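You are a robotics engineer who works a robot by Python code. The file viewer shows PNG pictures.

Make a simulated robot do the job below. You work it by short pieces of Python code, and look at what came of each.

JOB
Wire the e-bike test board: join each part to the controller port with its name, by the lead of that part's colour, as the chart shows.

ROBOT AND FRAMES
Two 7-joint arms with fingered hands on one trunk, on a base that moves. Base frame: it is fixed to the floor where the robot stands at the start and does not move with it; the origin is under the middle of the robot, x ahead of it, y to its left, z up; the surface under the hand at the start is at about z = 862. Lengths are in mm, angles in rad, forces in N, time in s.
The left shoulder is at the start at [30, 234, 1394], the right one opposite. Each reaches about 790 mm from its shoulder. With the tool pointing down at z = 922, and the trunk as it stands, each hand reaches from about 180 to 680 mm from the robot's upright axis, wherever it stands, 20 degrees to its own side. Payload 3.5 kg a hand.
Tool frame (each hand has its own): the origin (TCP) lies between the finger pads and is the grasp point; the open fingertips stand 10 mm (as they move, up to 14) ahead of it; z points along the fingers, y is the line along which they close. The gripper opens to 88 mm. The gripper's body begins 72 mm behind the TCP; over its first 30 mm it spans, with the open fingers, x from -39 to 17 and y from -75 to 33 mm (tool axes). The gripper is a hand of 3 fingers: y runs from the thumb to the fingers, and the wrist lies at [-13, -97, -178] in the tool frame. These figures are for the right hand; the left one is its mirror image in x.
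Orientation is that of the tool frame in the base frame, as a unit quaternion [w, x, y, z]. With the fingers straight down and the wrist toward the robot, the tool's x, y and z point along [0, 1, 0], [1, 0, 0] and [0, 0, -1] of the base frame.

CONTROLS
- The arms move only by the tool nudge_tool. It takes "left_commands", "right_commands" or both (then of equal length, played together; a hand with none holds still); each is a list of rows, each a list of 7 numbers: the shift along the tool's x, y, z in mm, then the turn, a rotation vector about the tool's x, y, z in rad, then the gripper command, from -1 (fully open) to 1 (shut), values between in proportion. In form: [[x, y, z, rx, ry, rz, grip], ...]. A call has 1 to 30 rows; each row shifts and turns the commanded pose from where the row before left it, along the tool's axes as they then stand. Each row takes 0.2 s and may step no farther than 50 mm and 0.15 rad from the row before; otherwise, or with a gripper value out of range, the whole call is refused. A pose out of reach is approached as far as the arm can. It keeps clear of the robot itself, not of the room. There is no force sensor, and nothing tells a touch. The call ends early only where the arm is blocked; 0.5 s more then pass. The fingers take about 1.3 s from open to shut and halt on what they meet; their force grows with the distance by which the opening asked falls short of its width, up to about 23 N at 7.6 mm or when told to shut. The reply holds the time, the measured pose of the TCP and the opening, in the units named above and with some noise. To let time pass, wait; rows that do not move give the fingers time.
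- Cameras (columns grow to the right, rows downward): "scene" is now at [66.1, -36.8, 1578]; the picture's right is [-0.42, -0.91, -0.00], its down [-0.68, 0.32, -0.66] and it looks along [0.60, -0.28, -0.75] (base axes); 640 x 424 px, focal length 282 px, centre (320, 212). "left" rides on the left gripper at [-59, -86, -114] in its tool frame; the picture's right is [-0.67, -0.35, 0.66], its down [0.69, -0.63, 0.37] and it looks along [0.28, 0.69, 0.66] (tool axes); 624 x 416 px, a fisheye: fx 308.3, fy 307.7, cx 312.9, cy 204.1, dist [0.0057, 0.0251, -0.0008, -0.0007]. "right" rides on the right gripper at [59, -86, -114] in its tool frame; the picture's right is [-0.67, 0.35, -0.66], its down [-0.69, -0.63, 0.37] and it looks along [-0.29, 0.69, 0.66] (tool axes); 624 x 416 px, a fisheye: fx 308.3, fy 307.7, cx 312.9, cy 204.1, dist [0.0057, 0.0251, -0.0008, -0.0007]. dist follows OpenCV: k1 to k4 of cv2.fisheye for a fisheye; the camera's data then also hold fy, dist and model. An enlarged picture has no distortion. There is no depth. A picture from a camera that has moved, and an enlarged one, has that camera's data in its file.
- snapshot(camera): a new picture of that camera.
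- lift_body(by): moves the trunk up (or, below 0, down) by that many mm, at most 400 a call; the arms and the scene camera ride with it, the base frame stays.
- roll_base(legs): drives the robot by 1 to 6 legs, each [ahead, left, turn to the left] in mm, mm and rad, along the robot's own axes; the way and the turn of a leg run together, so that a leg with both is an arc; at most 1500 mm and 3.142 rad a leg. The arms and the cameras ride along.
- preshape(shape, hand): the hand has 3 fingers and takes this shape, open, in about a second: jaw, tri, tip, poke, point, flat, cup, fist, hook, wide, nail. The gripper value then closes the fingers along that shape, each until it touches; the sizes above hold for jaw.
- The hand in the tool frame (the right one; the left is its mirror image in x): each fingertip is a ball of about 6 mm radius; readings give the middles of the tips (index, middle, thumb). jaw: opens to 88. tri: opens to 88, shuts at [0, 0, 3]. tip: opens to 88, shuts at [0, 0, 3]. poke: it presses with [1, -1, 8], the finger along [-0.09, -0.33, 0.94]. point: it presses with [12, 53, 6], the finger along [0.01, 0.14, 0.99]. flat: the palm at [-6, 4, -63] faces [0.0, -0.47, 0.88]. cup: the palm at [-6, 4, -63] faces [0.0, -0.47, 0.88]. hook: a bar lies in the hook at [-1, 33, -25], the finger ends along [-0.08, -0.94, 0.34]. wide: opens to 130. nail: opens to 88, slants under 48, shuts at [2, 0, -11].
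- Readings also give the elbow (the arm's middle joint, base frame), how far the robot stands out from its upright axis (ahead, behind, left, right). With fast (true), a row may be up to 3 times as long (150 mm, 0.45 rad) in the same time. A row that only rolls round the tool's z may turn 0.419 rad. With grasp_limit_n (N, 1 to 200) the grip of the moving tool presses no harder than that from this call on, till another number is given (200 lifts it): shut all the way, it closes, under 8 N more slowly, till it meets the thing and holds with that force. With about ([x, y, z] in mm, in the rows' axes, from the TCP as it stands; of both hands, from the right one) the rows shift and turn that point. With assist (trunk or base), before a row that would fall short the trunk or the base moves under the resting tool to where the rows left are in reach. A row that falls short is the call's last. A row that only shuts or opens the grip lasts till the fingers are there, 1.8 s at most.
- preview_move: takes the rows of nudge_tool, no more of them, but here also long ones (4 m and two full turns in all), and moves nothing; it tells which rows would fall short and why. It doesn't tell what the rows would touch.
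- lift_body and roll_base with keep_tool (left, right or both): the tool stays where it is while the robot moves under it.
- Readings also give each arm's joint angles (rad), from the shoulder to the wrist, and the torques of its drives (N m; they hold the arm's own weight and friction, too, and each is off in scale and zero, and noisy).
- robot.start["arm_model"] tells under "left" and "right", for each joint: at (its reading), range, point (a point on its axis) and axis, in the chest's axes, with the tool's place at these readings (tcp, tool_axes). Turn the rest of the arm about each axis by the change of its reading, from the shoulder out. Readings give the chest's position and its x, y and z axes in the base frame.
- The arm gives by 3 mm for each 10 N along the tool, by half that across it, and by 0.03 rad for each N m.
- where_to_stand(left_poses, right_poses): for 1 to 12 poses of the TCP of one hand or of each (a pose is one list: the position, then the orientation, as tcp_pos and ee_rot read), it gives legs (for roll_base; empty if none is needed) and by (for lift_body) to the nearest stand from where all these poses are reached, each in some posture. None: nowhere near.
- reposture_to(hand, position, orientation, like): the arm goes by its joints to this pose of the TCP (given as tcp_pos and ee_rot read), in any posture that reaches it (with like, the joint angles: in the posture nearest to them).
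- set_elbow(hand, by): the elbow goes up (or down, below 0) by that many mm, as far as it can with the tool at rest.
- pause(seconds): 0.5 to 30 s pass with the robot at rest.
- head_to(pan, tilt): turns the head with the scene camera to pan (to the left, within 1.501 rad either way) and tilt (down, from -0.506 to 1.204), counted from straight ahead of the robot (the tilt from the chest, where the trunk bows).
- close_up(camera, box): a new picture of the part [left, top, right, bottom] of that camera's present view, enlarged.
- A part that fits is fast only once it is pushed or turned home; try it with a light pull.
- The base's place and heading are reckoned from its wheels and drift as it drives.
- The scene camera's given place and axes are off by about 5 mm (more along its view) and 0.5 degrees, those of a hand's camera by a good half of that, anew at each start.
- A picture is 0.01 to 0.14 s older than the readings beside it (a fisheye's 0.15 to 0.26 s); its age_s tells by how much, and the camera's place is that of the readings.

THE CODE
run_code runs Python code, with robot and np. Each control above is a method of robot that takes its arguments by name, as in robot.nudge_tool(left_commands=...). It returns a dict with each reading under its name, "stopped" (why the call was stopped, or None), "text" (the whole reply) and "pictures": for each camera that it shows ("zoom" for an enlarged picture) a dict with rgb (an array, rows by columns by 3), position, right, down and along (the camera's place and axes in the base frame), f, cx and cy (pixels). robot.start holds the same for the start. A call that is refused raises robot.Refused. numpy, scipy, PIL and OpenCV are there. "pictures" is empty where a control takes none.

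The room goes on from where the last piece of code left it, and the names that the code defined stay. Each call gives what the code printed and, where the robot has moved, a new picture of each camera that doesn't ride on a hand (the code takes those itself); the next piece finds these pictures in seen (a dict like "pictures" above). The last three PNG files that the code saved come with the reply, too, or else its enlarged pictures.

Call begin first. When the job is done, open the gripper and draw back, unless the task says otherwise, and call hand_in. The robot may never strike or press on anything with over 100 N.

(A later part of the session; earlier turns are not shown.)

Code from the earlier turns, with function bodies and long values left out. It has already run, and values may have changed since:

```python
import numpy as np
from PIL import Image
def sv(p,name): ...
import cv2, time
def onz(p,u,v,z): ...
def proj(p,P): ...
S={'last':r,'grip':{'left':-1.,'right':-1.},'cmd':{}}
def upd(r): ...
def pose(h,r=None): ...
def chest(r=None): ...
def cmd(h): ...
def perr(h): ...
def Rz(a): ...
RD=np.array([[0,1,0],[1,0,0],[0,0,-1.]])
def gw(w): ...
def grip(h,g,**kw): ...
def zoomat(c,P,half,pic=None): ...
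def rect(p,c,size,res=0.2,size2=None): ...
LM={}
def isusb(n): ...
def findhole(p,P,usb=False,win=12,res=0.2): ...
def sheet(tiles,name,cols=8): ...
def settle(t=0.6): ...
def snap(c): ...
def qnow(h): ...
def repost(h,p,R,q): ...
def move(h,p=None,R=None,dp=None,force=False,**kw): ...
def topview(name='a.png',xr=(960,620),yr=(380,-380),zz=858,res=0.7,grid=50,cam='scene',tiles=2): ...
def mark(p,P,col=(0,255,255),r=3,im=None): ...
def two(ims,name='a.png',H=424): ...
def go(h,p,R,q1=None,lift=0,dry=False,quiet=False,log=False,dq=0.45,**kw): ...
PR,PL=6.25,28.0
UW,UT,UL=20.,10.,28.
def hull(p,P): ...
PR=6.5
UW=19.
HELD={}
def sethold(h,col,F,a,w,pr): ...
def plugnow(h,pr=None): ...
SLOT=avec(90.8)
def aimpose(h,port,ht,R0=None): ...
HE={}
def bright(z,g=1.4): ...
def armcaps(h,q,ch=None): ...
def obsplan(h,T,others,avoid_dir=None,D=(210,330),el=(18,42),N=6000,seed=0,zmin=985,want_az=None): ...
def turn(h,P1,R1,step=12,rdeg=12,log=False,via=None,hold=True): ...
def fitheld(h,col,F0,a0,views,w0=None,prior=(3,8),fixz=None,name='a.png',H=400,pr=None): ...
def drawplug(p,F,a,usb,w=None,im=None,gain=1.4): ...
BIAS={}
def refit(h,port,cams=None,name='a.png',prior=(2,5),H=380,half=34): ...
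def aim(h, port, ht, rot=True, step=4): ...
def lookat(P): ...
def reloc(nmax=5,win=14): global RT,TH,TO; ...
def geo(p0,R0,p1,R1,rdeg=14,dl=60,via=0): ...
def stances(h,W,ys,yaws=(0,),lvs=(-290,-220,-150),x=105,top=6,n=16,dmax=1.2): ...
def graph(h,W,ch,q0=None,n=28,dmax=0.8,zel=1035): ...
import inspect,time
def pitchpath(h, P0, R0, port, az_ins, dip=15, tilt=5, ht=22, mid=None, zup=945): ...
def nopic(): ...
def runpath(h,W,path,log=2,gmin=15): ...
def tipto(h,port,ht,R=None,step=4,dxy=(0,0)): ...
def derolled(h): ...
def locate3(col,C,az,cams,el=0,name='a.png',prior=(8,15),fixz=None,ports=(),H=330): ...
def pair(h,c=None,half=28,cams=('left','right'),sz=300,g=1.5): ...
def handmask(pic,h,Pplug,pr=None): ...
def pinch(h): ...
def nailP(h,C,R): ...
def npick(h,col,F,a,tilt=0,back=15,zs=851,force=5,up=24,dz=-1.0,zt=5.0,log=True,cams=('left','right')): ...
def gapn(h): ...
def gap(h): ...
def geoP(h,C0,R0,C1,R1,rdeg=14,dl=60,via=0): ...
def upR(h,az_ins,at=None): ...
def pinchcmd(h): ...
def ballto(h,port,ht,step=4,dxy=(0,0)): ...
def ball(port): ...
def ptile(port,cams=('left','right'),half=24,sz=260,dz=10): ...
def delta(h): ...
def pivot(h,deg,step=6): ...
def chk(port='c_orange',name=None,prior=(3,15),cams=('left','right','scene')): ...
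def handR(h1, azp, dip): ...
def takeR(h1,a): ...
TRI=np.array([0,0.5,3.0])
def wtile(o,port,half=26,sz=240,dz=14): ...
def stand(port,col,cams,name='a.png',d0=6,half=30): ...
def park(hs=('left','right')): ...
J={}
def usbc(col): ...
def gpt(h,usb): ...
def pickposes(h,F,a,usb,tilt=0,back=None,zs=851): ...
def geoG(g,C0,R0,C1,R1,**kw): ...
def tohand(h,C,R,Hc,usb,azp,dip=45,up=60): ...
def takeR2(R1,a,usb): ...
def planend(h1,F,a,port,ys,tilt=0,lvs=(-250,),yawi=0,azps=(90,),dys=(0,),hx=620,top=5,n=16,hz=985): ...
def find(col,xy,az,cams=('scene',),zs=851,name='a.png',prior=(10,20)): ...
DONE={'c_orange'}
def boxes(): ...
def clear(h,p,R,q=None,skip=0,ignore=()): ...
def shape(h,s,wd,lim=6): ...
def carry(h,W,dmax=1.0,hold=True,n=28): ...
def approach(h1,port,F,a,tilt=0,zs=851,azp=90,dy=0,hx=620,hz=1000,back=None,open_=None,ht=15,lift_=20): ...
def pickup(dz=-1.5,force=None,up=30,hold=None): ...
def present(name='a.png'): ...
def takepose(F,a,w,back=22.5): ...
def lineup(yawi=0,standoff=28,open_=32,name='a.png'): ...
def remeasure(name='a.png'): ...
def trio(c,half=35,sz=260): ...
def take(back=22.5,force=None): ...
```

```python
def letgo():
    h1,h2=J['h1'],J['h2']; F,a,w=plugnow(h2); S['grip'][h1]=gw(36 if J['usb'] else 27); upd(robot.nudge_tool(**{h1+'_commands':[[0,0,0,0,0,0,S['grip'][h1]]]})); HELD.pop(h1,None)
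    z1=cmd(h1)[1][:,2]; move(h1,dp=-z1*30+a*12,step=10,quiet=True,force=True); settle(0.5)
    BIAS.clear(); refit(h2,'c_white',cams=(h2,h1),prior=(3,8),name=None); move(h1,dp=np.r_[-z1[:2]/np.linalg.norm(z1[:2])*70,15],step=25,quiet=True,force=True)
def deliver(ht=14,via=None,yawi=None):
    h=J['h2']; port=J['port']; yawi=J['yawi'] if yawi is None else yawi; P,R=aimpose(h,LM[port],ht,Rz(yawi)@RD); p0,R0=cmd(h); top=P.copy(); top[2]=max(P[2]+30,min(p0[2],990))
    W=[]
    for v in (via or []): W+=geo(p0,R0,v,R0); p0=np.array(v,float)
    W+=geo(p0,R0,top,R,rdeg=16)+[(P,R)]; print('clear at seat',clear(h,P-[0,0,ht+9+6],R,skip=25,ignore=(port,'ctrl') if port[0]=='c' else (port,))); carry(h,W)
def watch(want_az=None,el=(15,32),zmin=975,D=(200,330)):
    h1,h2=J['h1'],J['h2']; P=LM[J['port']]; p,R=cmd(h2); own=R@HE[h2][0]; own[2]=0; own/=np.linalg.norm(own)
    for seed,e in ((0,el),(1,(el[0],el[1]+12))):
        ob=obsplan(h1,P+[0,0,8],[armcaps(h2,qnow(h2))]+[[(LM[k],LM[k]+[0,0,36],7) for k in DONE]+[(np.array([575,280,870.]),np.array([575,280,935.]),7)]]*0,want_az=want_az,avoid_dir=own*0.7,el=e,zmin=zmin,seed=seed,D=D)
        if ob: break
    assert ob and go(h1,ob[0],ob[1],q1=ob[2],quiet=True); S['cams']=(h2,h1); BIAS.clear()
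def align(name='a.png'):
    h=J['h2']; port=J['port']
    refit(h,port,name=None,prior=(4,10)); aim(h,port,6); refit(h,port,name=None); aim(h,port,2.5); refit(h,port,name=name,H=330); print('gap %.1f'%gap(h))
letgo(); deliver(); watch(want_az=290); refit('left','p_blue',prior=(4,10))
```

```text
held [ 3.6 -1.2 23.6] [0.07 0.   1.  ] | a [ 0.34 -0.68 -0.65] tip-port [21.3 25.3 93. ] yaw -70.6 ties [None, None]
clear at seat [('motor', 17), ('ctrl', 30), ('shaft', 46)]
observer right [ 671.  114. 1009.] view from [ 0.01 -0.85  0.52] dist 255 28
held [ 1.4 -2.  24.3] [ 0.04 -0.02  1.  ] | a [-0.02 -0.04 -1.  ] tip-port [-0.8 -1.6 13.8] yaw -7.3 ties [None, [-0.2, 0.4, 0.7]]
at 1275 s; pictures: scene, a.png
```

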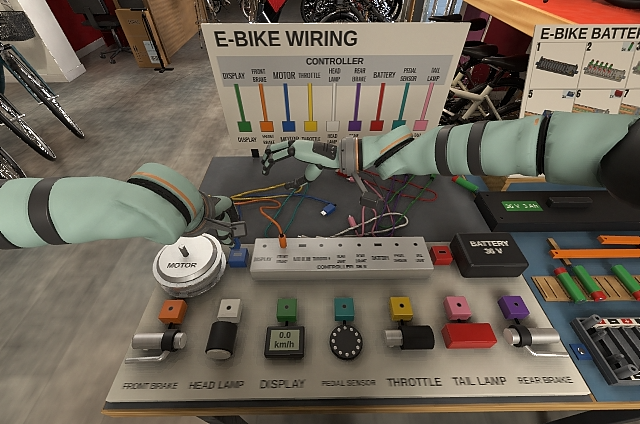

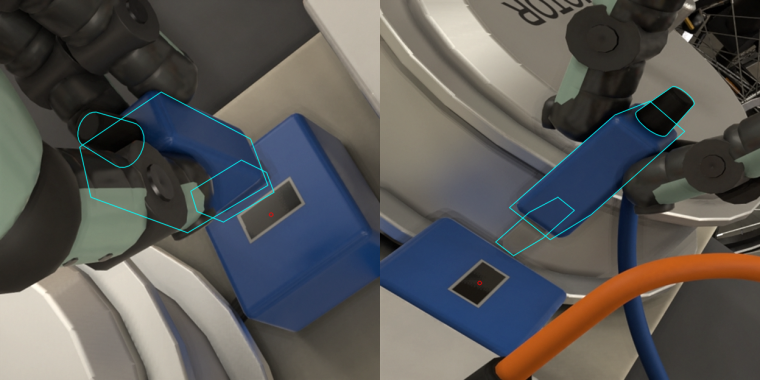

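```python
print(UW,UT,UL,PR,PL,SLOT)
T=[]
for z in S['views']:
    q,s,ar,im=findhole(z,LM['p_blue'],True,win=7); print(q-LM['p_blue'],s,ar); T.append(cv2.resize(rect(z,LM['p_blue'],50,0.15) if False else im,(300,300)))
sheet(T,'a.png',4)
```

```text
19.0 10.0 28.0 6.5 28.0 [-0.01  1.    0.  ]
[ 0.85 -0.4   0.  ] 1.7088220119476318 73.45953369140625
[ 0. -0.  0.] 3.766404867172241 72.4996337890625
at 1275 s; pictures: a.png
```

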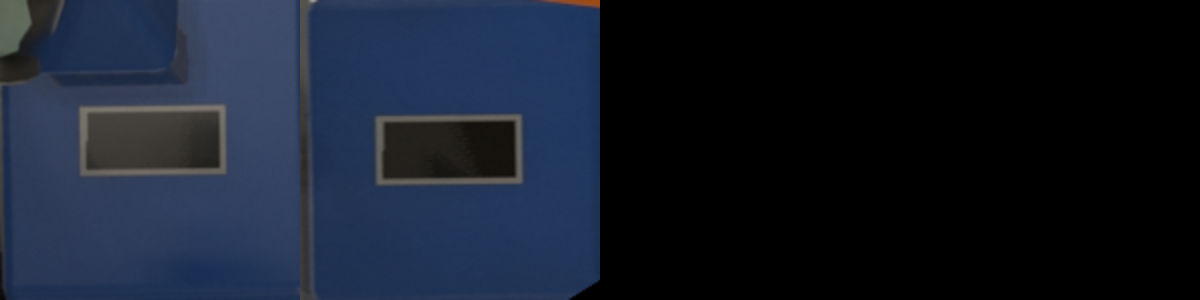

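```python
def tie(z,ports,verbose=False):
    sh=[]; H,W=z['rgb'].shape[:2]
    for n in ports:
        P=LM[n]; u,v=proj(z,P)[0]
        if not(25<u<W-25 and 25<v<H-25) or n in DONE: continue
        q,s,ar,im=findhole(z,P,isusb(n),win=7); d=(q-z['position']); d/=np.linalg.norm(d); e=P-q; e-=d*(e@d)
        if verbose: print('  tie',n,e,round(s,1),round(ar))
        if s>(1.3 if n[0]=='p' else 2.0) and np.linalg.norm(e)<5 and ((65<ar<110) if isusb(n) else (24<ar<48)): sh.append((e,s))
    z=dict(z); z['tie']=None
    if sh: z['tie']=np.average([x[0] for x in sh],0,[min(x[1],10)**2 for x in sh]); z['position']=z['position']+z['tie']
    return z
def axes(p): return np.stack([p['right'],p['down'],p['along']],1)
def mkref(h):
    settle(0.5); F,a,w=plugnow(h); pic=snap(h); z=zoomat(h,F-a*10,30*pic['f']/np.linalg.norm(F-pic['position']),pic); J['ref']=(z,axes(pic))
_hm=handmask
def handmask(pic,h,Pplug,pr=None):
    m=_hm(pic,h,Pplug,pr)
    return m|pic['neutral'] if 'neutral' in pic else m
def neutral(z,port):
    P=LM[port]; pts=np.array([[P[0]+i*17,P[1]+j*17,k] for i in(-1,1) for j in(-1,1) for k in(862,P[2]+.3)]); m=np.zeros(z['rgb'].shape[:2],np.uint8)
    cv2.fillConvexPoly(m,hull(z,pts).astype(np.int32),1); z=dict(z); z['show']=z['rgb']; z['rgb']=np.where(m[...,None]>0,np.uint8([70,70,74]),z['rgb']); z['neutral']=m>0; return z
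def refit2(name='a.png',prior=(2,5),H=330,half=34,ref=True):
    h,port,col=J['h2'],J['port'],J['col']; settle(0.5); pr=pose(h); b=BIAS.get(h,np.zeros(3)); F,a,w=plugnow(h,(pr[0]+b,pr[1])); views=[]; shown=[]; near=[k for k in LM if np.linalg.norm(LM[k]-LM[port])<40]
    for c in S['cams']:
        pic=snap(c); d=np.linalg.norm(F-pic['position']); z=tie(zoomat(c,(F-a*8)*0.6+LM[port]*0.4-(b if c==h else 0),max(half*pic['f']/d,14 if c=='scene' else 30),pic),near)
        if z['tie'] is None: z['position']=z['position']+BIAS.get(c,np.zeros(3))
        else: BIAS[c]=z['tie']
        shown.append(z)
        if c==h and ref and J.get('ref'):
            zr,A=J['ref']; Q=axes(pic)@np.linalg.inv(A); v=dict(zr); v['position']=z['position']
            for k in('right','down','along'): v[k]=Q@zr[k]
            views.append(v)
        else: views.append(neutral(z,port) if port[0]=='p' else z)
    b=BIAS.get(h,np.zeros(3)); pr=(pr[0]+b,pr[1]); F,a,w=plugnow(h,pr)
    F2,a2,w2=fitheld(h,col,F,a,views,w0=w,prior=prior,name=None,pr=pr); sethold(h,col,F2,a2,w2,pr); usb=J['usb']; S['views']=shown; S['fit']=(F2,a2,w2)
    print('held',HELD[h]['F'].round(1),HELD[h]['a'],'| lean',np.degrees(a2[:2]).round(1),'tip-port',(F2+9*a2-LM[port]).round(1),('yaw %.1f'%np.degrees(np.arcsin(np.cross(SLOT,w2*np.sign(w2@SLOT))[2])) if usb else ''),'ties',[None if z['tie'] is None else z['tie'].round(1).tolist() for z in shown])
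    if name: two([mark(z,[LM[port]],(255,0,0),im=drawplug(z,F2,a2,usb,w2,gain=1.3)) for z in shown],name,H=H)
h='left'; move(h,dp=[0,0,32],step=10,quiet=True); mkref(h); sv(J['ref'][0],'b.png'); move(h,dp=[0,0,-32],step=10,quiet=True)
refit2(prior=(4,10),name=None); aim(h,'p_blue',7); refit2(H=400)
```

```text
held [ 1.5 -0.4 23.2] [ 0.04 -0.01  1.  ] | lean [-0.5 -1.8] tip-port [-0.7 -1.9 13.6] yaw -7.9 ties [[-1.0, -0.5, -0.7], [-0.4, 0.6, 0.9]]
left at [597.91 196.64 925.  ] w 4.7 q [ 1.53  1.14 -1.33  2.21  1.42 -1.72  2.23] elbow [ 418.  473. 1147.]
held [ 1.7 -0.5 23.2] [0.02 0.02 1.  ] | lean [ 1.2 -1.2] tip-port [ 0.9 -1.2  6.5] yaw -5.7 ties [None, None]
at 1281 s; pictures: scene, b.png, a.png
```

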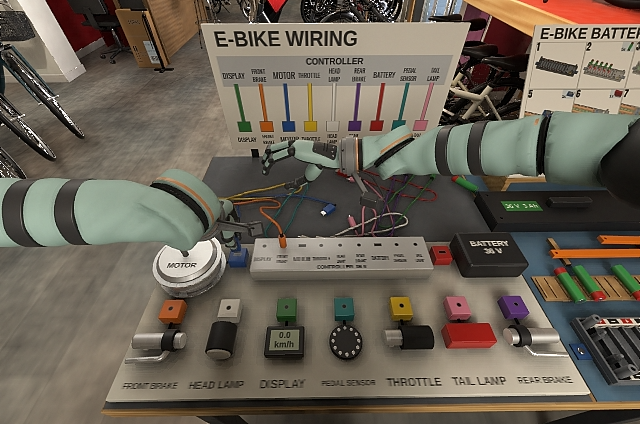

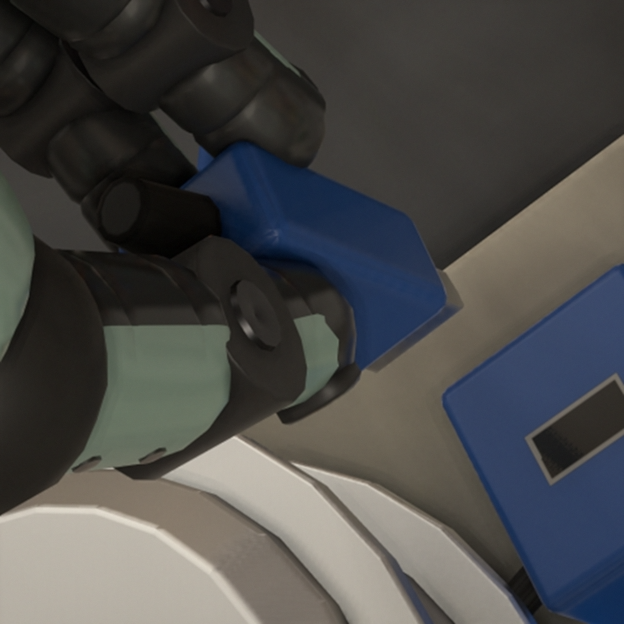

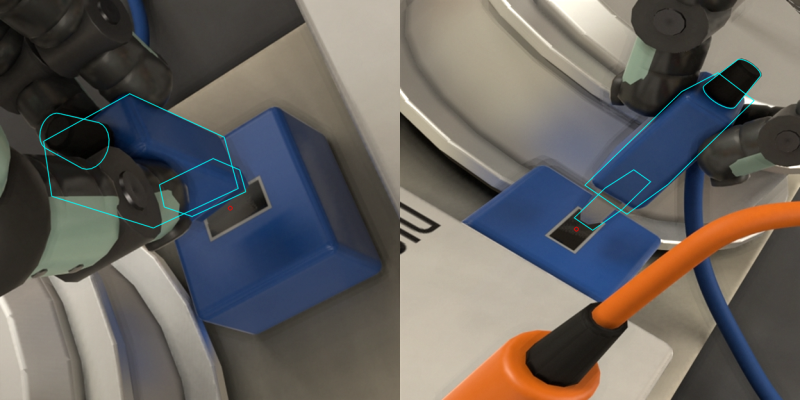

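```python
src=inspect.getsource(fitheld).replace("(x[5]*a0 if usb else 0)","(x[5]*a0 if usb and not S.get('fixw') else 0)").replace("n=6 if usb else 5","n=6 if usb and not S.get('fixw') else 5"); exec(src,globals()); SRC={'fitheld':src}
def fingerw(h):
    t=np.array(S['last'][h+'_fingertips']); d=t[1]-t[0]; d[2]=0; d[1]*=0.5; a=HELD[h]['a']; d=d-a*(a@d); HELD[h]['w']=d/np.linalg.norm(d); S['fixw']=True
print(HELD[h]['w']); fingerw(h); print(HELD[h]['w'],S['last']['left_fingertips'])
refit2(name=None); aim(h,'p_blue',9); refit2(name=None); aim(h,'p_blue',2.5); refit2(H=450,half=24)
```

```text
[ 0.96  0.27 -0.02]
[ 1.    0.05 -0.02] [[-8.1, 6.5, 4.0], [7.1, 7.9, 2.8], [0.7, -13.3, 3.2]]
held [ 1.8 -1.5 23.1] [ 0.02 -0.01  1.  ] | lean [-0.5 -1.2] tip-port [-0.5 -1.2  6.6] yaw 7.1 ties [None, None]
left at [597.84 197.14 929.  ] w 4.7 q [ 1.51  1.17 -1.31  2.23  1.38 -1.65  2.06] elbow [ 412.  480. 1145.]
held [ 1.5 -2.2 23.3] [ 0.03 -0.04  1.  ] | lean [-1.2  0.6] tip-port [-0.6 -0.1 10.3] yaw 0.2 ties [None, [-0.4, 0.6, 0.9]]
left at [597.37 197.83 921.9 ] w 4.7 q [ 1.48  1.18 -1.31  2.24  1.32 -1.61  2.06] elbow [ 411.  483. 1136.]
held [ 1.1 -1.5 24. ] [ 0.04 -0.03  1.  ] | lean [0.2 0.1] tip-port [ 0.  -0.2  2.5] yaw -0.5 ties [None, None]
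at 1284 s; pictures: scene, a.png
```

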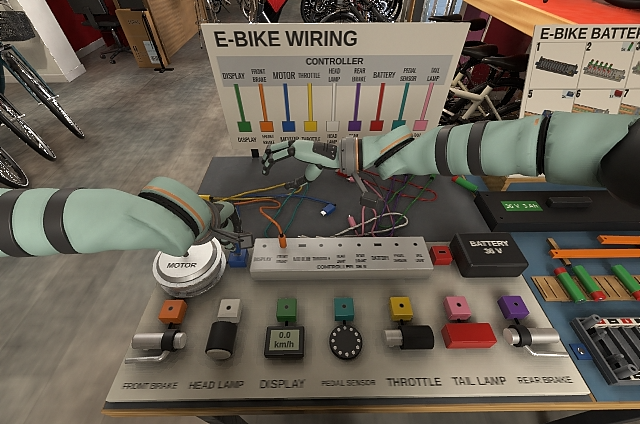

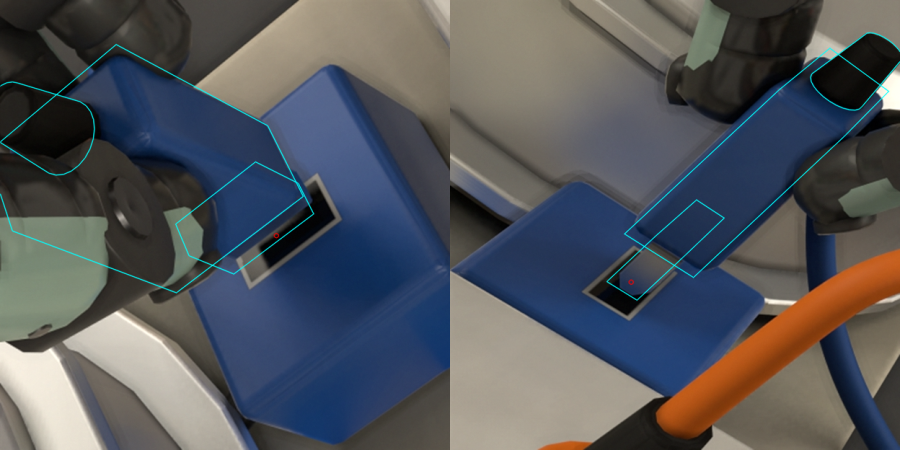

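```python
def stand2(name='a.png',d0=6,cams=None,half=28):
    port,col=J['port'],J['col']; P=LM[port]; near=[k for k in LM if np.linalg.norm(LM[k]-P)<40 and k!=port]; views=[]
    for c in cams or S['cams']:
        pic=snap(c); d=np.linalg.norm(P-pic['position']); z=tie(zoomat(c,P+[0,0,14],max(half*pic['f']/d,14 if c=='scene' else 30),pic),near)
        if z['tie'] is None: z['position']=z['position']+BIAS.get(c,np.zeros(3))
        views.append(z)
    S['fixw']=True; F,a,w=fitheld(J['h2'],col,P+[0,0,9-d0],np.array([0,0,-1.]),[neutral(z,port) if port[0]=='p' else z for z in views],w0=SLOT,prior=(3,8),name=None)
    if name: two([drawplug(z,F,a,J['usb'],w,gain=1.3) for z in views],name,H=300)
    print('front over the socket %.1f, off'%(F[2]-P[2]),(F-P)[:2].round(1),'lean',np.degrees(a[:2]).round(1)); return F[2]-P[2]
def lagz(h): return float(np.mean([perr(h)[0][2]]))
def enter(depth=3.0):
    h=J['h2']; F,a,w=S['fit']; e=LM[J['port']]-(F+9*a); J['lag0']=lagz(h)
    move(h,dp=[e[0],e[1],min(0,e[2]+1.5)],step=3,quiet=True); move(h,dp=[0,0,-depth-min(1.5,-e[2])],step=2.3,quiet=True); settle(0.5)
    print('entered: lag',perr(h)[0]); return pair(h,c=LM[J['port']]+[0,0,8],half=20,cams=S['cams'],sz=300,g=1.4)
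t=enter(); Image.fromarray(np.hstack(np.split(t,2))).save('a.png')
```

```text
entered: lag [-0.62  0.14  2.22]
at 1285 s; pictures: scene, a.png
```

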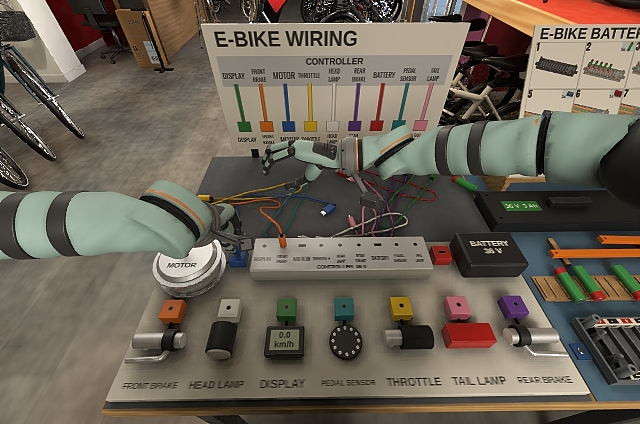

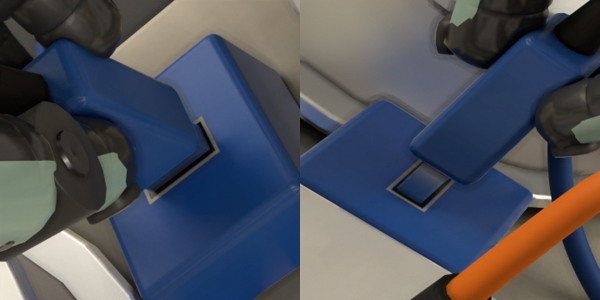

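```python
def push(force=None,maxlag=8.5,steps=8,st=2.2,tiles=True):
    h=J['h2']; P=LM[J['port']]; T=[]; L=[]; upd(robot.nudge_tool(**{h+'_commands':[[0,0,0,0,0,0,1.0]]},grasp_limit_n=force or (20 if J['usb'] else 12))); g0=gap(h); snapped=False; zp=pose(h)[0][2]
    for i in range(steps):
        move(h,dp=[0,0,-st],step=3,quiet=True); settle(0.5); lag=lagz(h); z=pose(h)[0][2]; L.append('%.1f/%.1f'%(z-P[2],lag))
        if tiles: T.append(pair(h,c=P+[0,0,12],half=24,cams=(S['cams'][1],),sz=200,g=1.3))
        if zp-z>st+1.5: snapped=True
        zp=z
        if gap(h)<g0-6 or lag>maxlag or z-P[2]<10.5 or (snapped and lag>4): break
    print('height/lag',' '.join(L),'snap',snapped,S['last'][h+'_fingertips'])
    if T: sheet(T,'b.png',8)
push(); stand2()
```

```text
height/lag 30.9/3.8 30.5/5.6 29.6/6.9 30.1/9.6 snap False [[-1.1, 7.1, 3.5], [12.1, 5.6, 2.6], [-0.1, -11.4, 2.2]]
front over the socket 8.1, off [2.4 3.1] lean [2.7 1.4]
at 1290 s; pictures: scene, b.png, a.png
```

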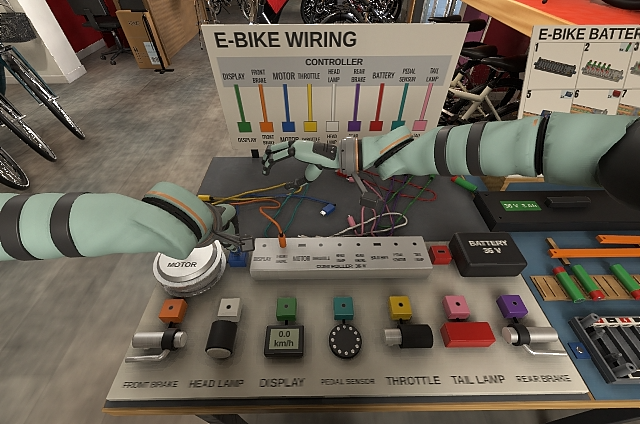

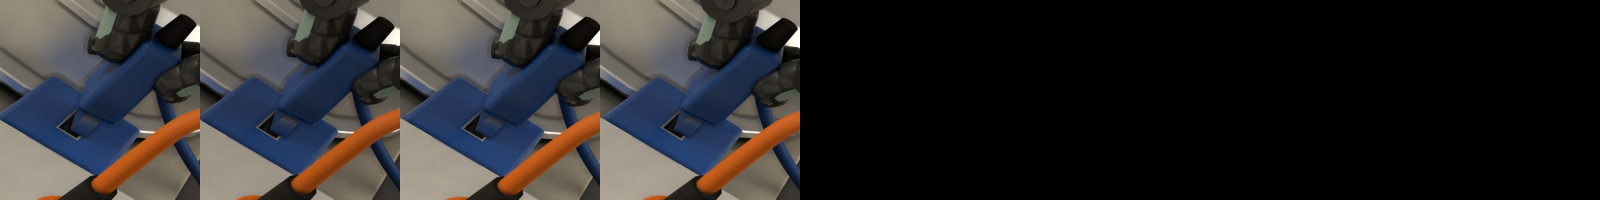

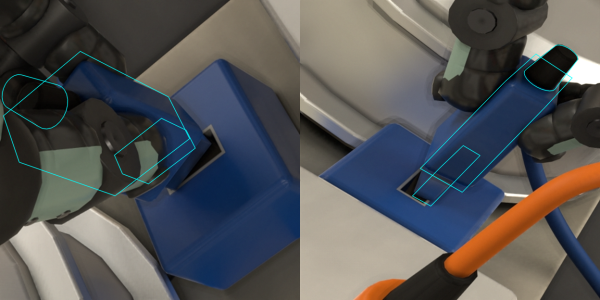

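```python
move(h,dp=[0,0,17],step=5,quiet=True); grip(h,1.0,grasp_limit_n=9); settle(1); print(S['last']['left_fingertips'])
move(h,dp=[0,0,40],step=10,quiet=True); mkref(h); sv(J['ref'][0],'b.png'); move(h,dp=[0,0,-32],step=10,quiet=True); fingerw(h)
refit2(prior=(4,10),H=450,half=26); print(S['last']['left_fingertips'])
```

```text
left width 2.0 tips [[-7.7, 6.1, 4.4], [8.0, 7.6, 2.4], [-0.3, -12.7, 3.1]] 
[[-8.3, 5.4, 4.0], [7.4, 6.6, 4.5], [-0.3, -13.8, 3.2]]
held [ 0.3 -3.4 24.9] [-0.01 -0.03  1.  ] | lean [ 0.5 -2.6] tip-port [-1.4 -0.4 13. ] yaw 0.0 ties [[-0.6, -0.1, -0.4], [-0.1, 0.3, 0.5]]
[[-9.1, 5.4, 4.3], [7.4, 6.6, 4.5], [-0.3, -13.8, 3.2]]
at 1296 s; pictures: scene, b.png, a.png
```

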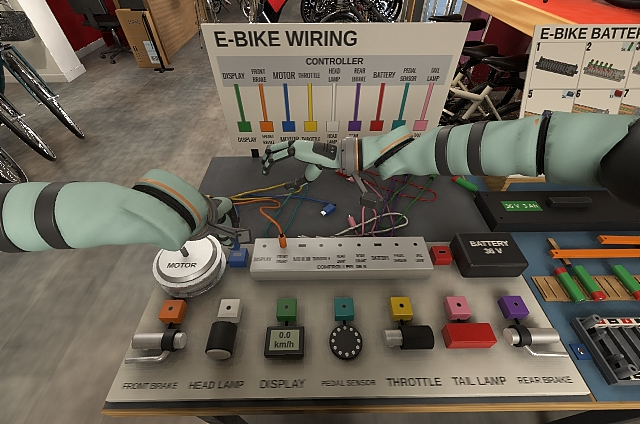

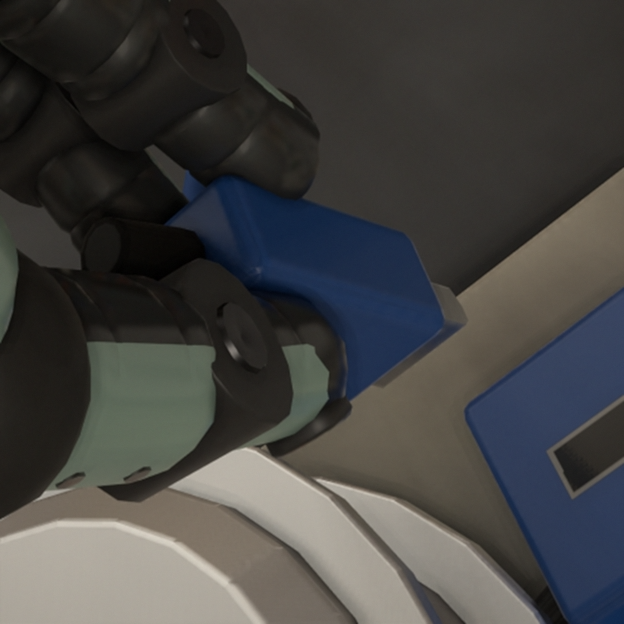

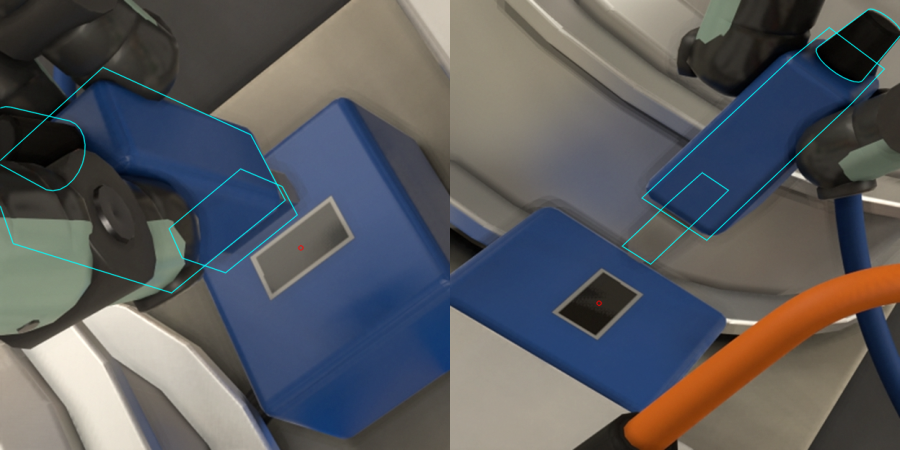

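```python
pic=snap('scene'); C=onz(pic,324,212,856); print(C); T=[]
T.append(bright(zoomat('scene',C,9,pic),1.5)); T.append(bright(zoomat('scene',LM['c_blue'],9,pic),1.2))
pic=snap('right'); T.append(bright(zoomat('right',LM['p_blue']+[0,0,10],24,pic),1.8)); 
u,v=proj(pic,LM['c_blue'])[0]; print(u,v); T.append(bright(zoomat('right',LM['c_blue'],30,pic),1.3))
two(T,'a.png',H=320)
```

```text
[737.45  31.68 856.  ]
42.65763515858646 380.1916215631177
at 1296 s; pictures: a.png
```

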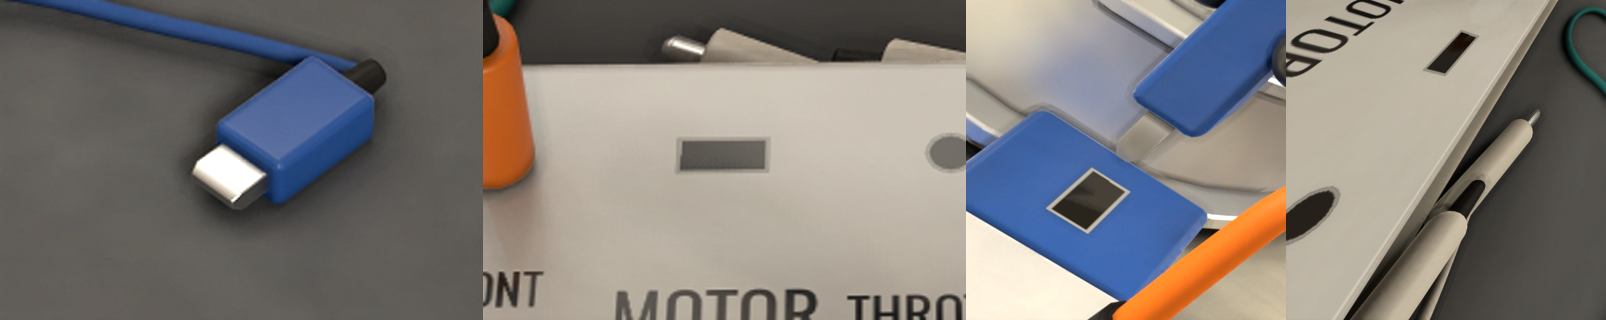

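```python
aim(h,'p_blue',7); refit2(name=None); aim(h,'p_blue',2); refit2(name=None); F,a,w=S['fit']; e=LM['p_blue']-(F+9*a); move(h,dp=[e[0],e[1],e[2]-0.5],step=2,quiet=True); settle(0.5); print(perr(h)[0])
def close3(port,half=13,sz=420,cams=('left','right','scene'),dz=3,g=1.7):
    return np.hstack(np.split(pair('left',c=LM[port]+[0,0,dz],half=half,cams=cams,sz=sz,g=g),len(cams)))
Image.fromarray(close3('p_blue')).save('a.png')
```

```text
LOST at 0 1
held [-0.2 -2.6 23.5] [-0.03 -0.02  1.  ] | lean [ 0.6 -0.8] tip-port [ 0.8 -0.   7.4] yaw 0.1 ties [None, [-0.0, 0.5, 0.7]]
LOST at 0 1
held [-0.5 -1.9 24.1] [-0.03  0.    1.  ] | lean [ 1.7 -0.3] tip-port [ 0.9 -1.9  2. ] yaw 0.1 ties [None, None]
[-0.01 -0.66  0.1 ]
at 1300 s; pictures: scene, a.png
```

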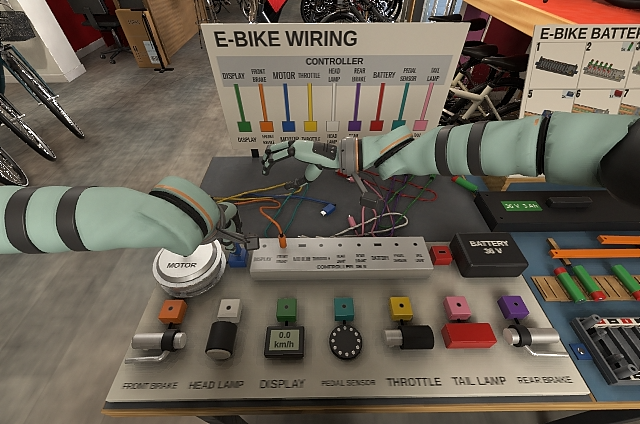

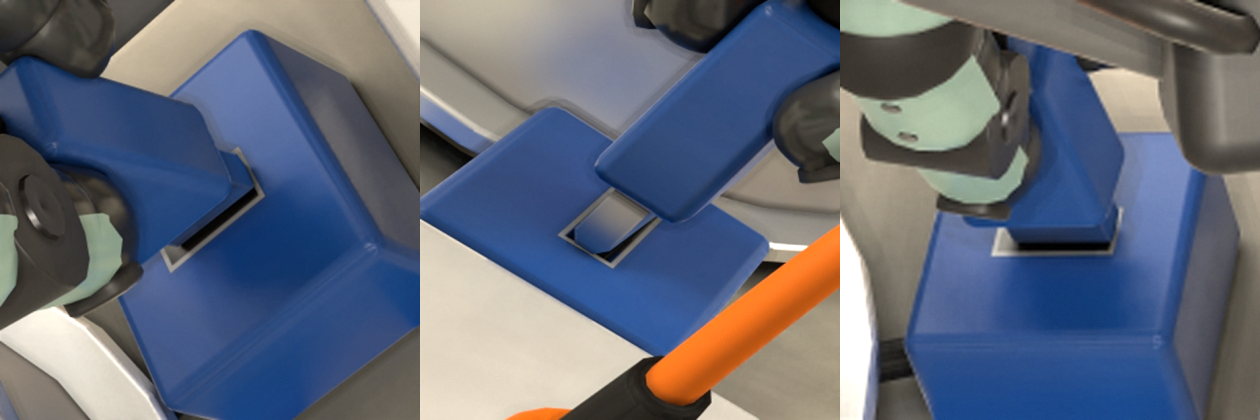

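```python
src=inspect.getsource(turn).replace("S['last'][h+'_grip_width']<1.5","gap(h)<12"); exec(src,globals()); SRC['turn']=src
move(h,dp=[0,1.0,0.3],step=2,quiet=True); settle(0.5); T=[close3('p_blue',sz=330)]
move(h,dp=[0,0,-3.8],step=2,quiet=True); settle(0.5); print(perr(h)[0]); T.append(close3('p_blue',sz=330)); Image.fromarray(np.vstack(T)).save('a.png')
```

```text
[-0.48  1.04  1.4 ]
at 1302 s; pictures: scene, a.png
```

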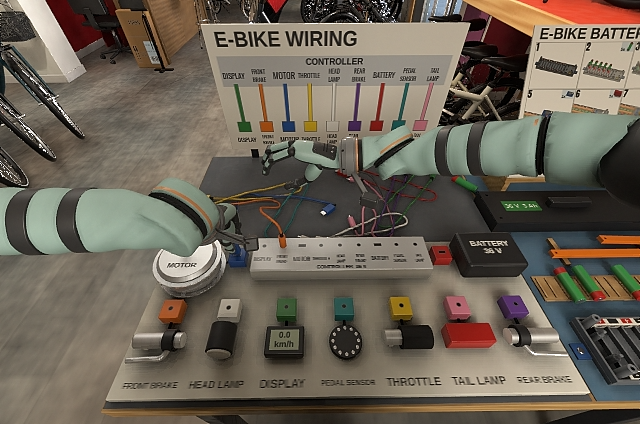

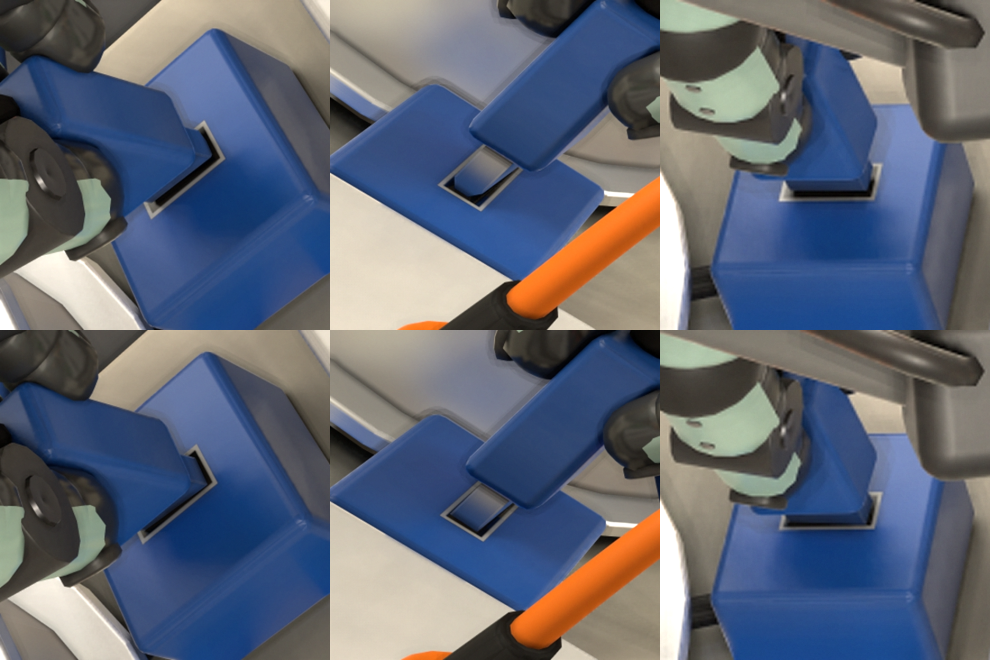

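```python
push(force=11,steps=4,maxlag=6.5); stand2()
```

```text
height/lag 28.3/2.4 28.4/4.7 26.9/5.4 24.1/4.8 snap False [[-7.0, 6.5, 3.9], [7.4, 6.6, 4.5], [1.7, -13.5, 3.2]]
front over the socket 3.0, off [-1.2 -2.2] lean [-1.6 -8.1]
at 1307 s; pictures: scene, b.png, a.png
```

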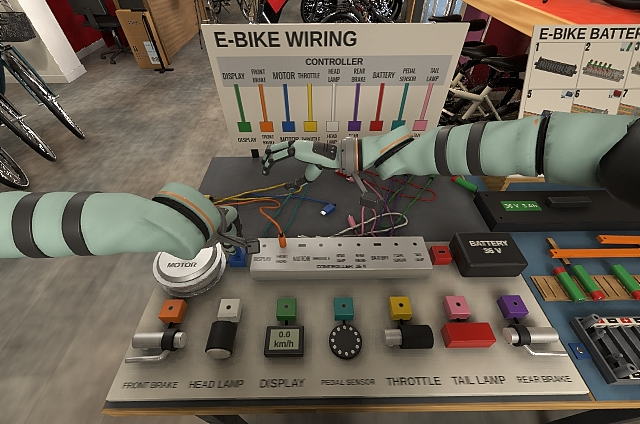

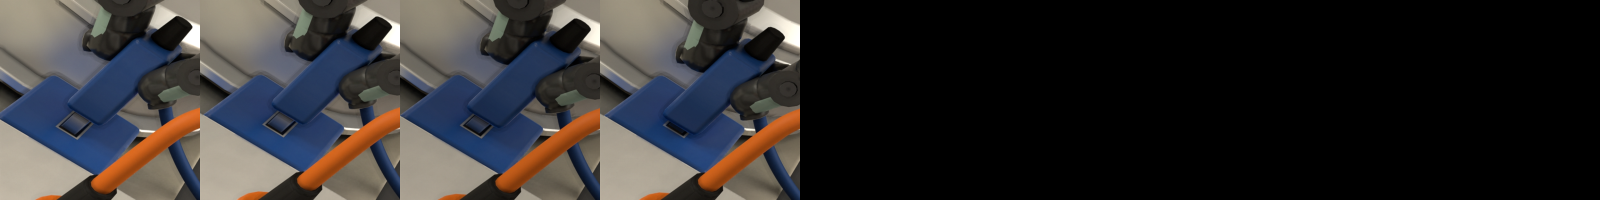

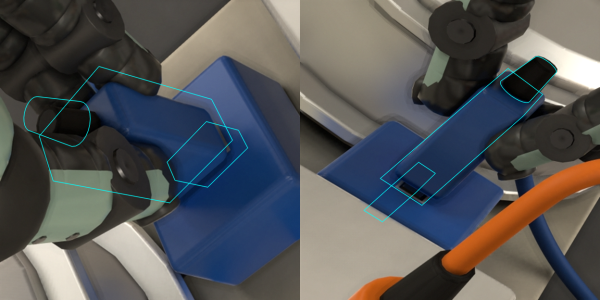

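```python
push(force=12,steps=4,maxlag=7.5); Image.fromarray(close3('p_blue',half=22,sz=330,dz=10)).save('a.png')
```

```text
height/lag 22.3/5.2 21.2/6.3 20.4/7.7 snap False [[-7.9, 5.0, 3.4], [7.4, 7.5, 2.8], [-0.1, -13.7, 2.6]]
at 1310 s; pictures: scene, b.png, a.png
```

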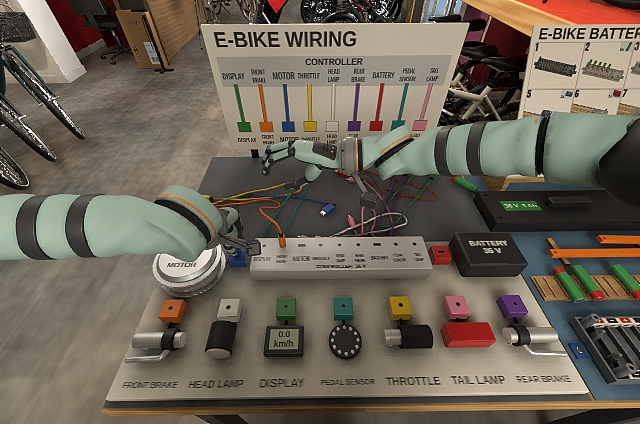

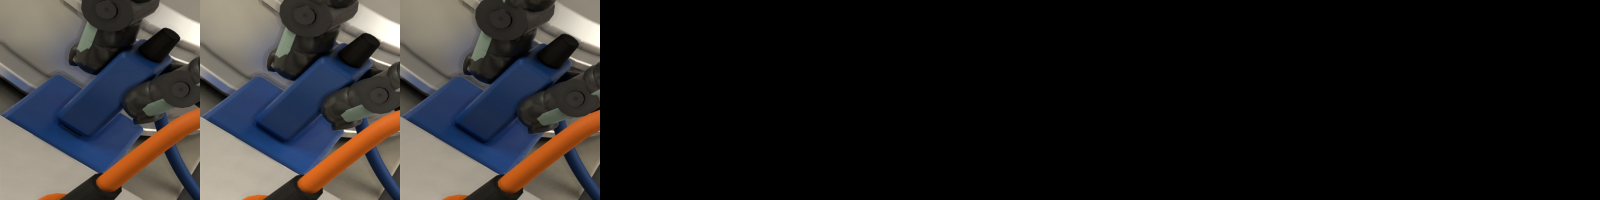

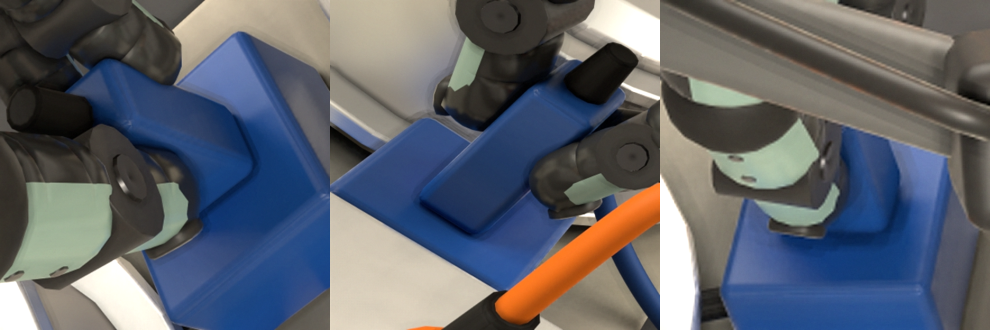

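```python
def finish(pull=True,up=(0,0,65),open_=None):
    h=J['h2']; port=J['port']; lag=max(0,lagz(h)-0.7); move(h,dp=[0,0,lag],step=3,quiet=True)
    if pull:
        upd(robot.nudge_tool(**{h+'_commands':[[0,0,0,0,0,0,1.0]]},grasp_limit_n=2.5)); move(h,dp=[0,0,2.5],step=2.5,quiet=True); settle(0.5); print('pull lag %.1f'%lagz(h))
    S['grip'][h]=gw(open_ or 24); upd(robot.nudge_tool(**{h+'_commands':[[0,0,0,0,0,0,S['grip'][h]]]},grasp_limit_n=6)); HELD.pop(h,None)
    move(h,dp=[0,0,26],step=9,quiet=True,force=True); settle(0.5); d=stand2(d0=9); J['ref']=None; S['fixw']=False
    if d<1.2: DONE.add(port); move(h,dp=up,step=20,quiet=True,force=True)
    print(len(DONE),'done' if port in DONE else 'NOT SEATED',port)
finish()
```

```text
pull lag -0.7
front over the socket 0.8, off [-2.2 -0.7] lean [-3.2 -4.2]
2 done p_blue
at 1317 s; pictures: scene, a.png
```

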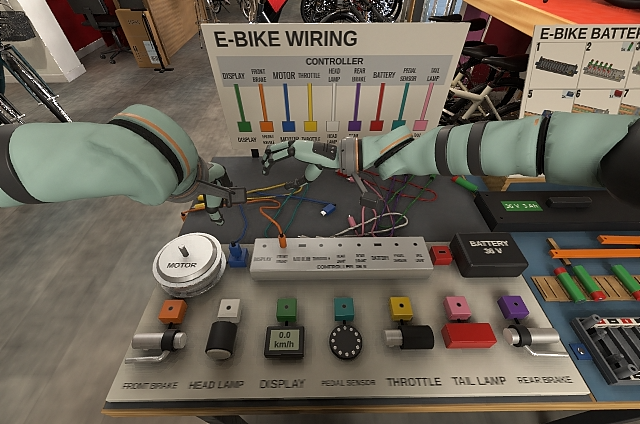

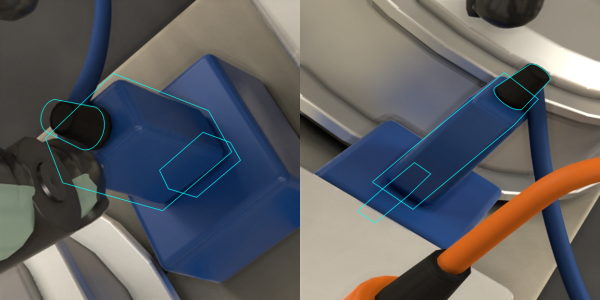

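```python
Image.fromarray(close3('p_blue',half=22,sz=330,dz=10)).save('b.png')
park(); lookat((760,60,860)); topview('a.png',xr=(960,570),yr=(380,-100),res=0.55,tiles=2)
```

```text
at 1329 s; pictures: scene, b.png, a.png
```

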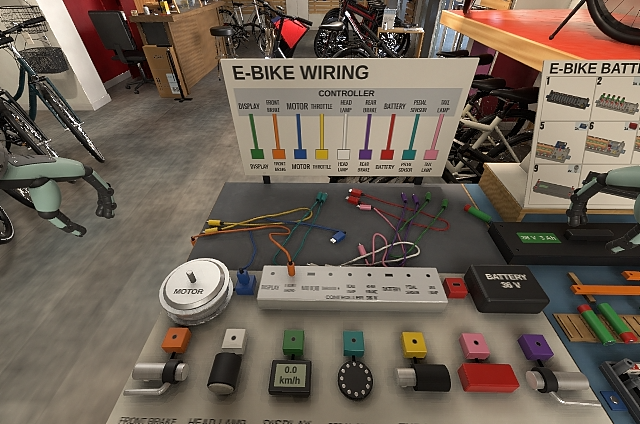

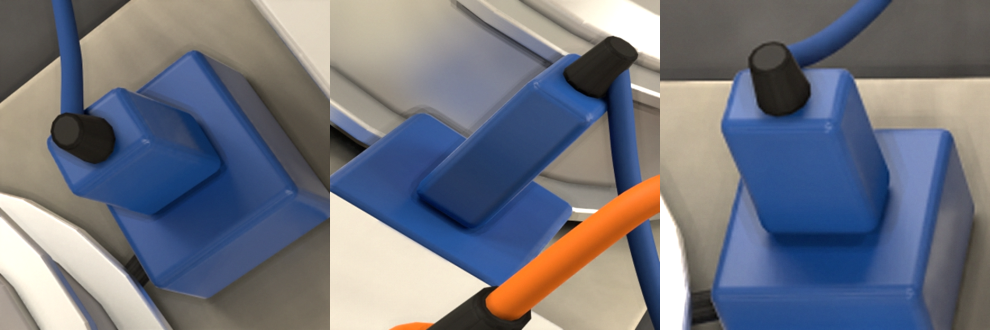

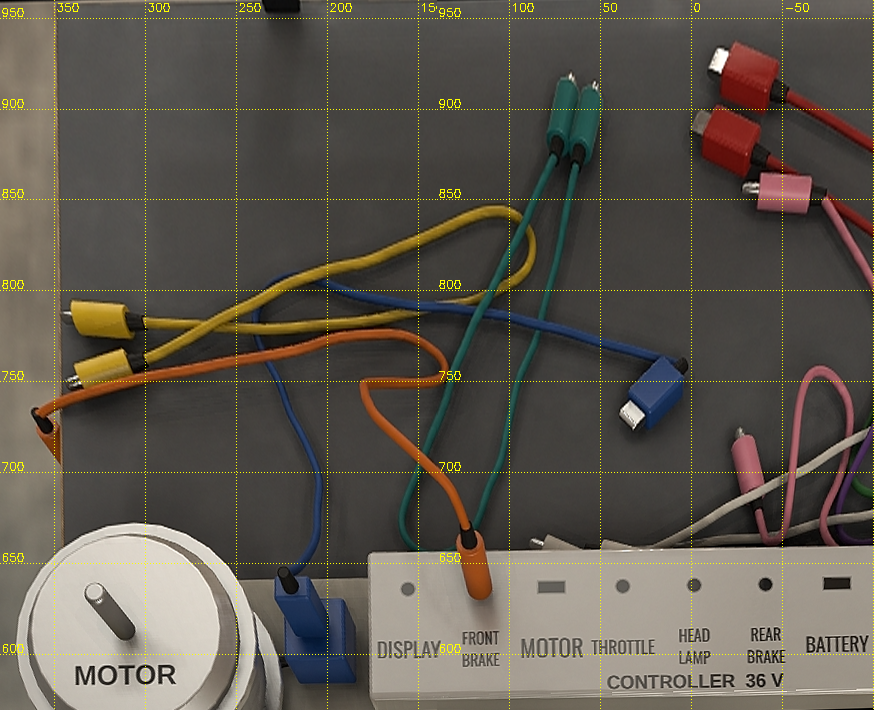

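```python
F,a,w=find('blue',(742,18),150)
planend('left',F,a,'c_blue',(-200,-120,-40,40),azps=(90,),dys=(0,80),yawi=0,hz=1000)
```

```text
blue front [736.43  28.56 856.26] az 136.7 el 0.3 w [-0.63 -0.67 -0.4 ]
-200 -250 90 0 h2 ('unreachable', 8)
-200 -250 90 80 h2 ('unreachable', 8)
[   4.2 -120.  -250.    90.    80.     1.1    3. ] [-2.5  1.6 -1.7] [-2.3  0.8 -1.6] [0.1 0.6 1.1] [ 1.6 -1.6  2.1]
[   4.3  -40.  -250.    90.    80.     1.4    2.9] [-2.4  1.7 -1.7] [-2.3  0.8 -1.6] [0.4 0.7 0.9] [ 1.5 -1.7  2.2]
[   4.7 -120.  -250.    90.     0.     1.     3.6] [ 1.5 -1.8  2.4] [ 1.1 -1.   2.1] [0.2 0.8 0.9] [ 1.4 -1.8  2.1]
[   5.3   40.  -250.    90.    80.     2.6    2.7] [-2.3  1.7 -1.9] [-2.3  0.8 -1.6] [0.4 0.7 0.9] [ 1.5 -1.7  2.3]
[   5.7  -40.  -250.    90.     0.     1.3    4.4] [ 1.6 -1.8  2.5] [ 1.1 -1.   2.1] [0.4 0.9 0.7] [ 1.4 -1.9  2.2]
at 1329 s; pictures: a.png
```

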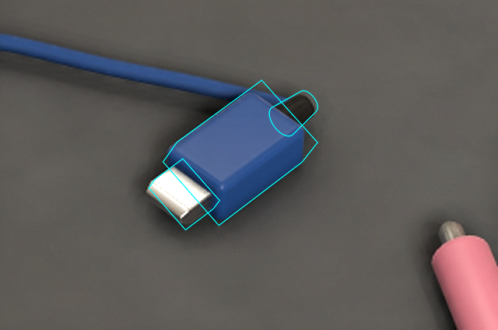

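```python
S['fixw']=True
F,a,w=find('blue',(745,18),137,name=None)
approach('left','c_blue',F,a,dy=70)
```

```text
blue front [736.49  28.37 856.21] az 138.7 el 0.1 w [-0.66 -0.75 -0.  ]
clear [('ctrl', 57), ('board', 78), ('plug_c_orange', 93)]
blue front [734.38  29.62 856.23] az 137.4 el 0.1 w [-0.68 -0.74  0.  ]
shift [-2.11  1.25  0.01]
at 1346 s; pictures: scene, a.png
```

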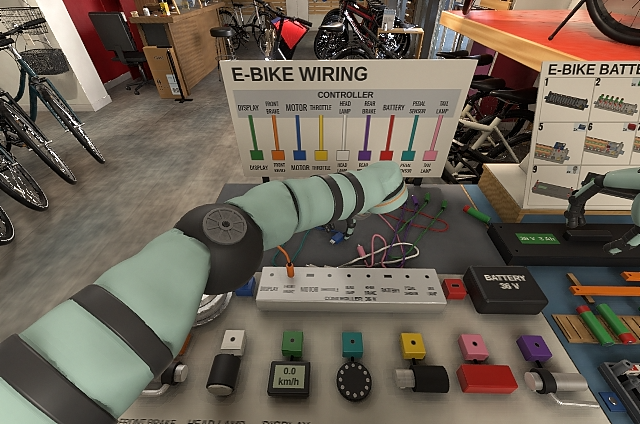

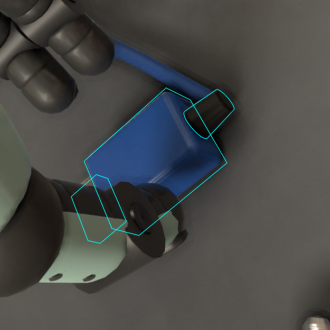

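```python
shape('left','jaw',27); J['back']=12.5
ok=pickup(dz=-0.5); Image.open('a.png').copy().save('b.png')
if ok: lookat((620,100,930)); present()
```

```text
tips z [856.7 857.4 857.8] gap 25.4 [[-4.0, 12.0, 2.5], [10.1, 11.0, 3.1], [-2.1, -13.9, 1.3]]
held [15.5  0.1  3.1] [ 1.   -0.06 -0.04] | a [-0.06  0.73 -0.68] tip-port [ 10.8 122.6  87. ] yaw -87.2 ties [None, None]
gap 25.0 [[-4.0, 12.0, 2.5], [9.2, 11.7, 3.3], [-0.1, -13.2, 1.3]]
at 1366 s; pictures: scene, b.png, a.png
```

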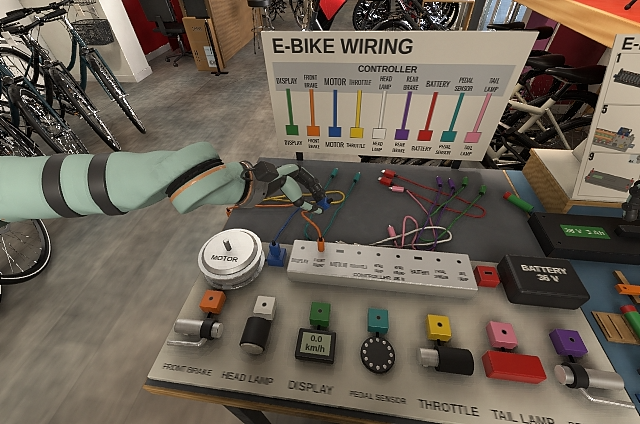

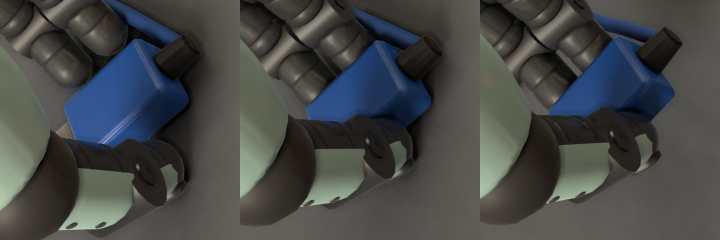

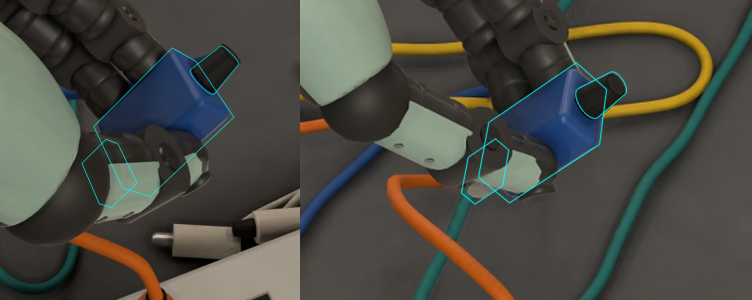

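```python
def remeasure(name='a.png'):
    h1,h2=J['h1'],J['h2']; F,a,w=S['fit']; pic=snap(h2); C=F-14*a; z=zoomat(h2,C,36*pic['f']/np.linalg.norm(C-pic['position']),pic)
    Fl,al,wl=fitheld(h2,J['col'],F,a,[z],w0=w,prior=(3,1.5),name=None); v=C-pic['position']; v/=np.linalg.norm(v); d=(Fl-14*al)-C; d-=0.7*v*(d@v)
    print('h2 camera says',d.round(1),(al-a).round(2)); J['seen']=(F+d,a,w); J['err2']=perr(h2)[0]
    two([drawplug(z,F+d,a,J['usb'],w)]+np.split(pair(h2,c=F-30*a,half=48,cams=(h1,'scene'),sz=300),2),name,H=300)
lineup(yawi=0)
```

```text
take posture [ 1.8  0.8 -1.8  1.5  0.4  0.8  0.8] [('plug_c_orange', 54), ('ctrl', 91), ('plug_p_blue', 113)]
h2 camera says [-1.5  2.   1.7] [ 0.04 -0.05 -0.05]
at 1378 s; pictures: scene, a.png
```

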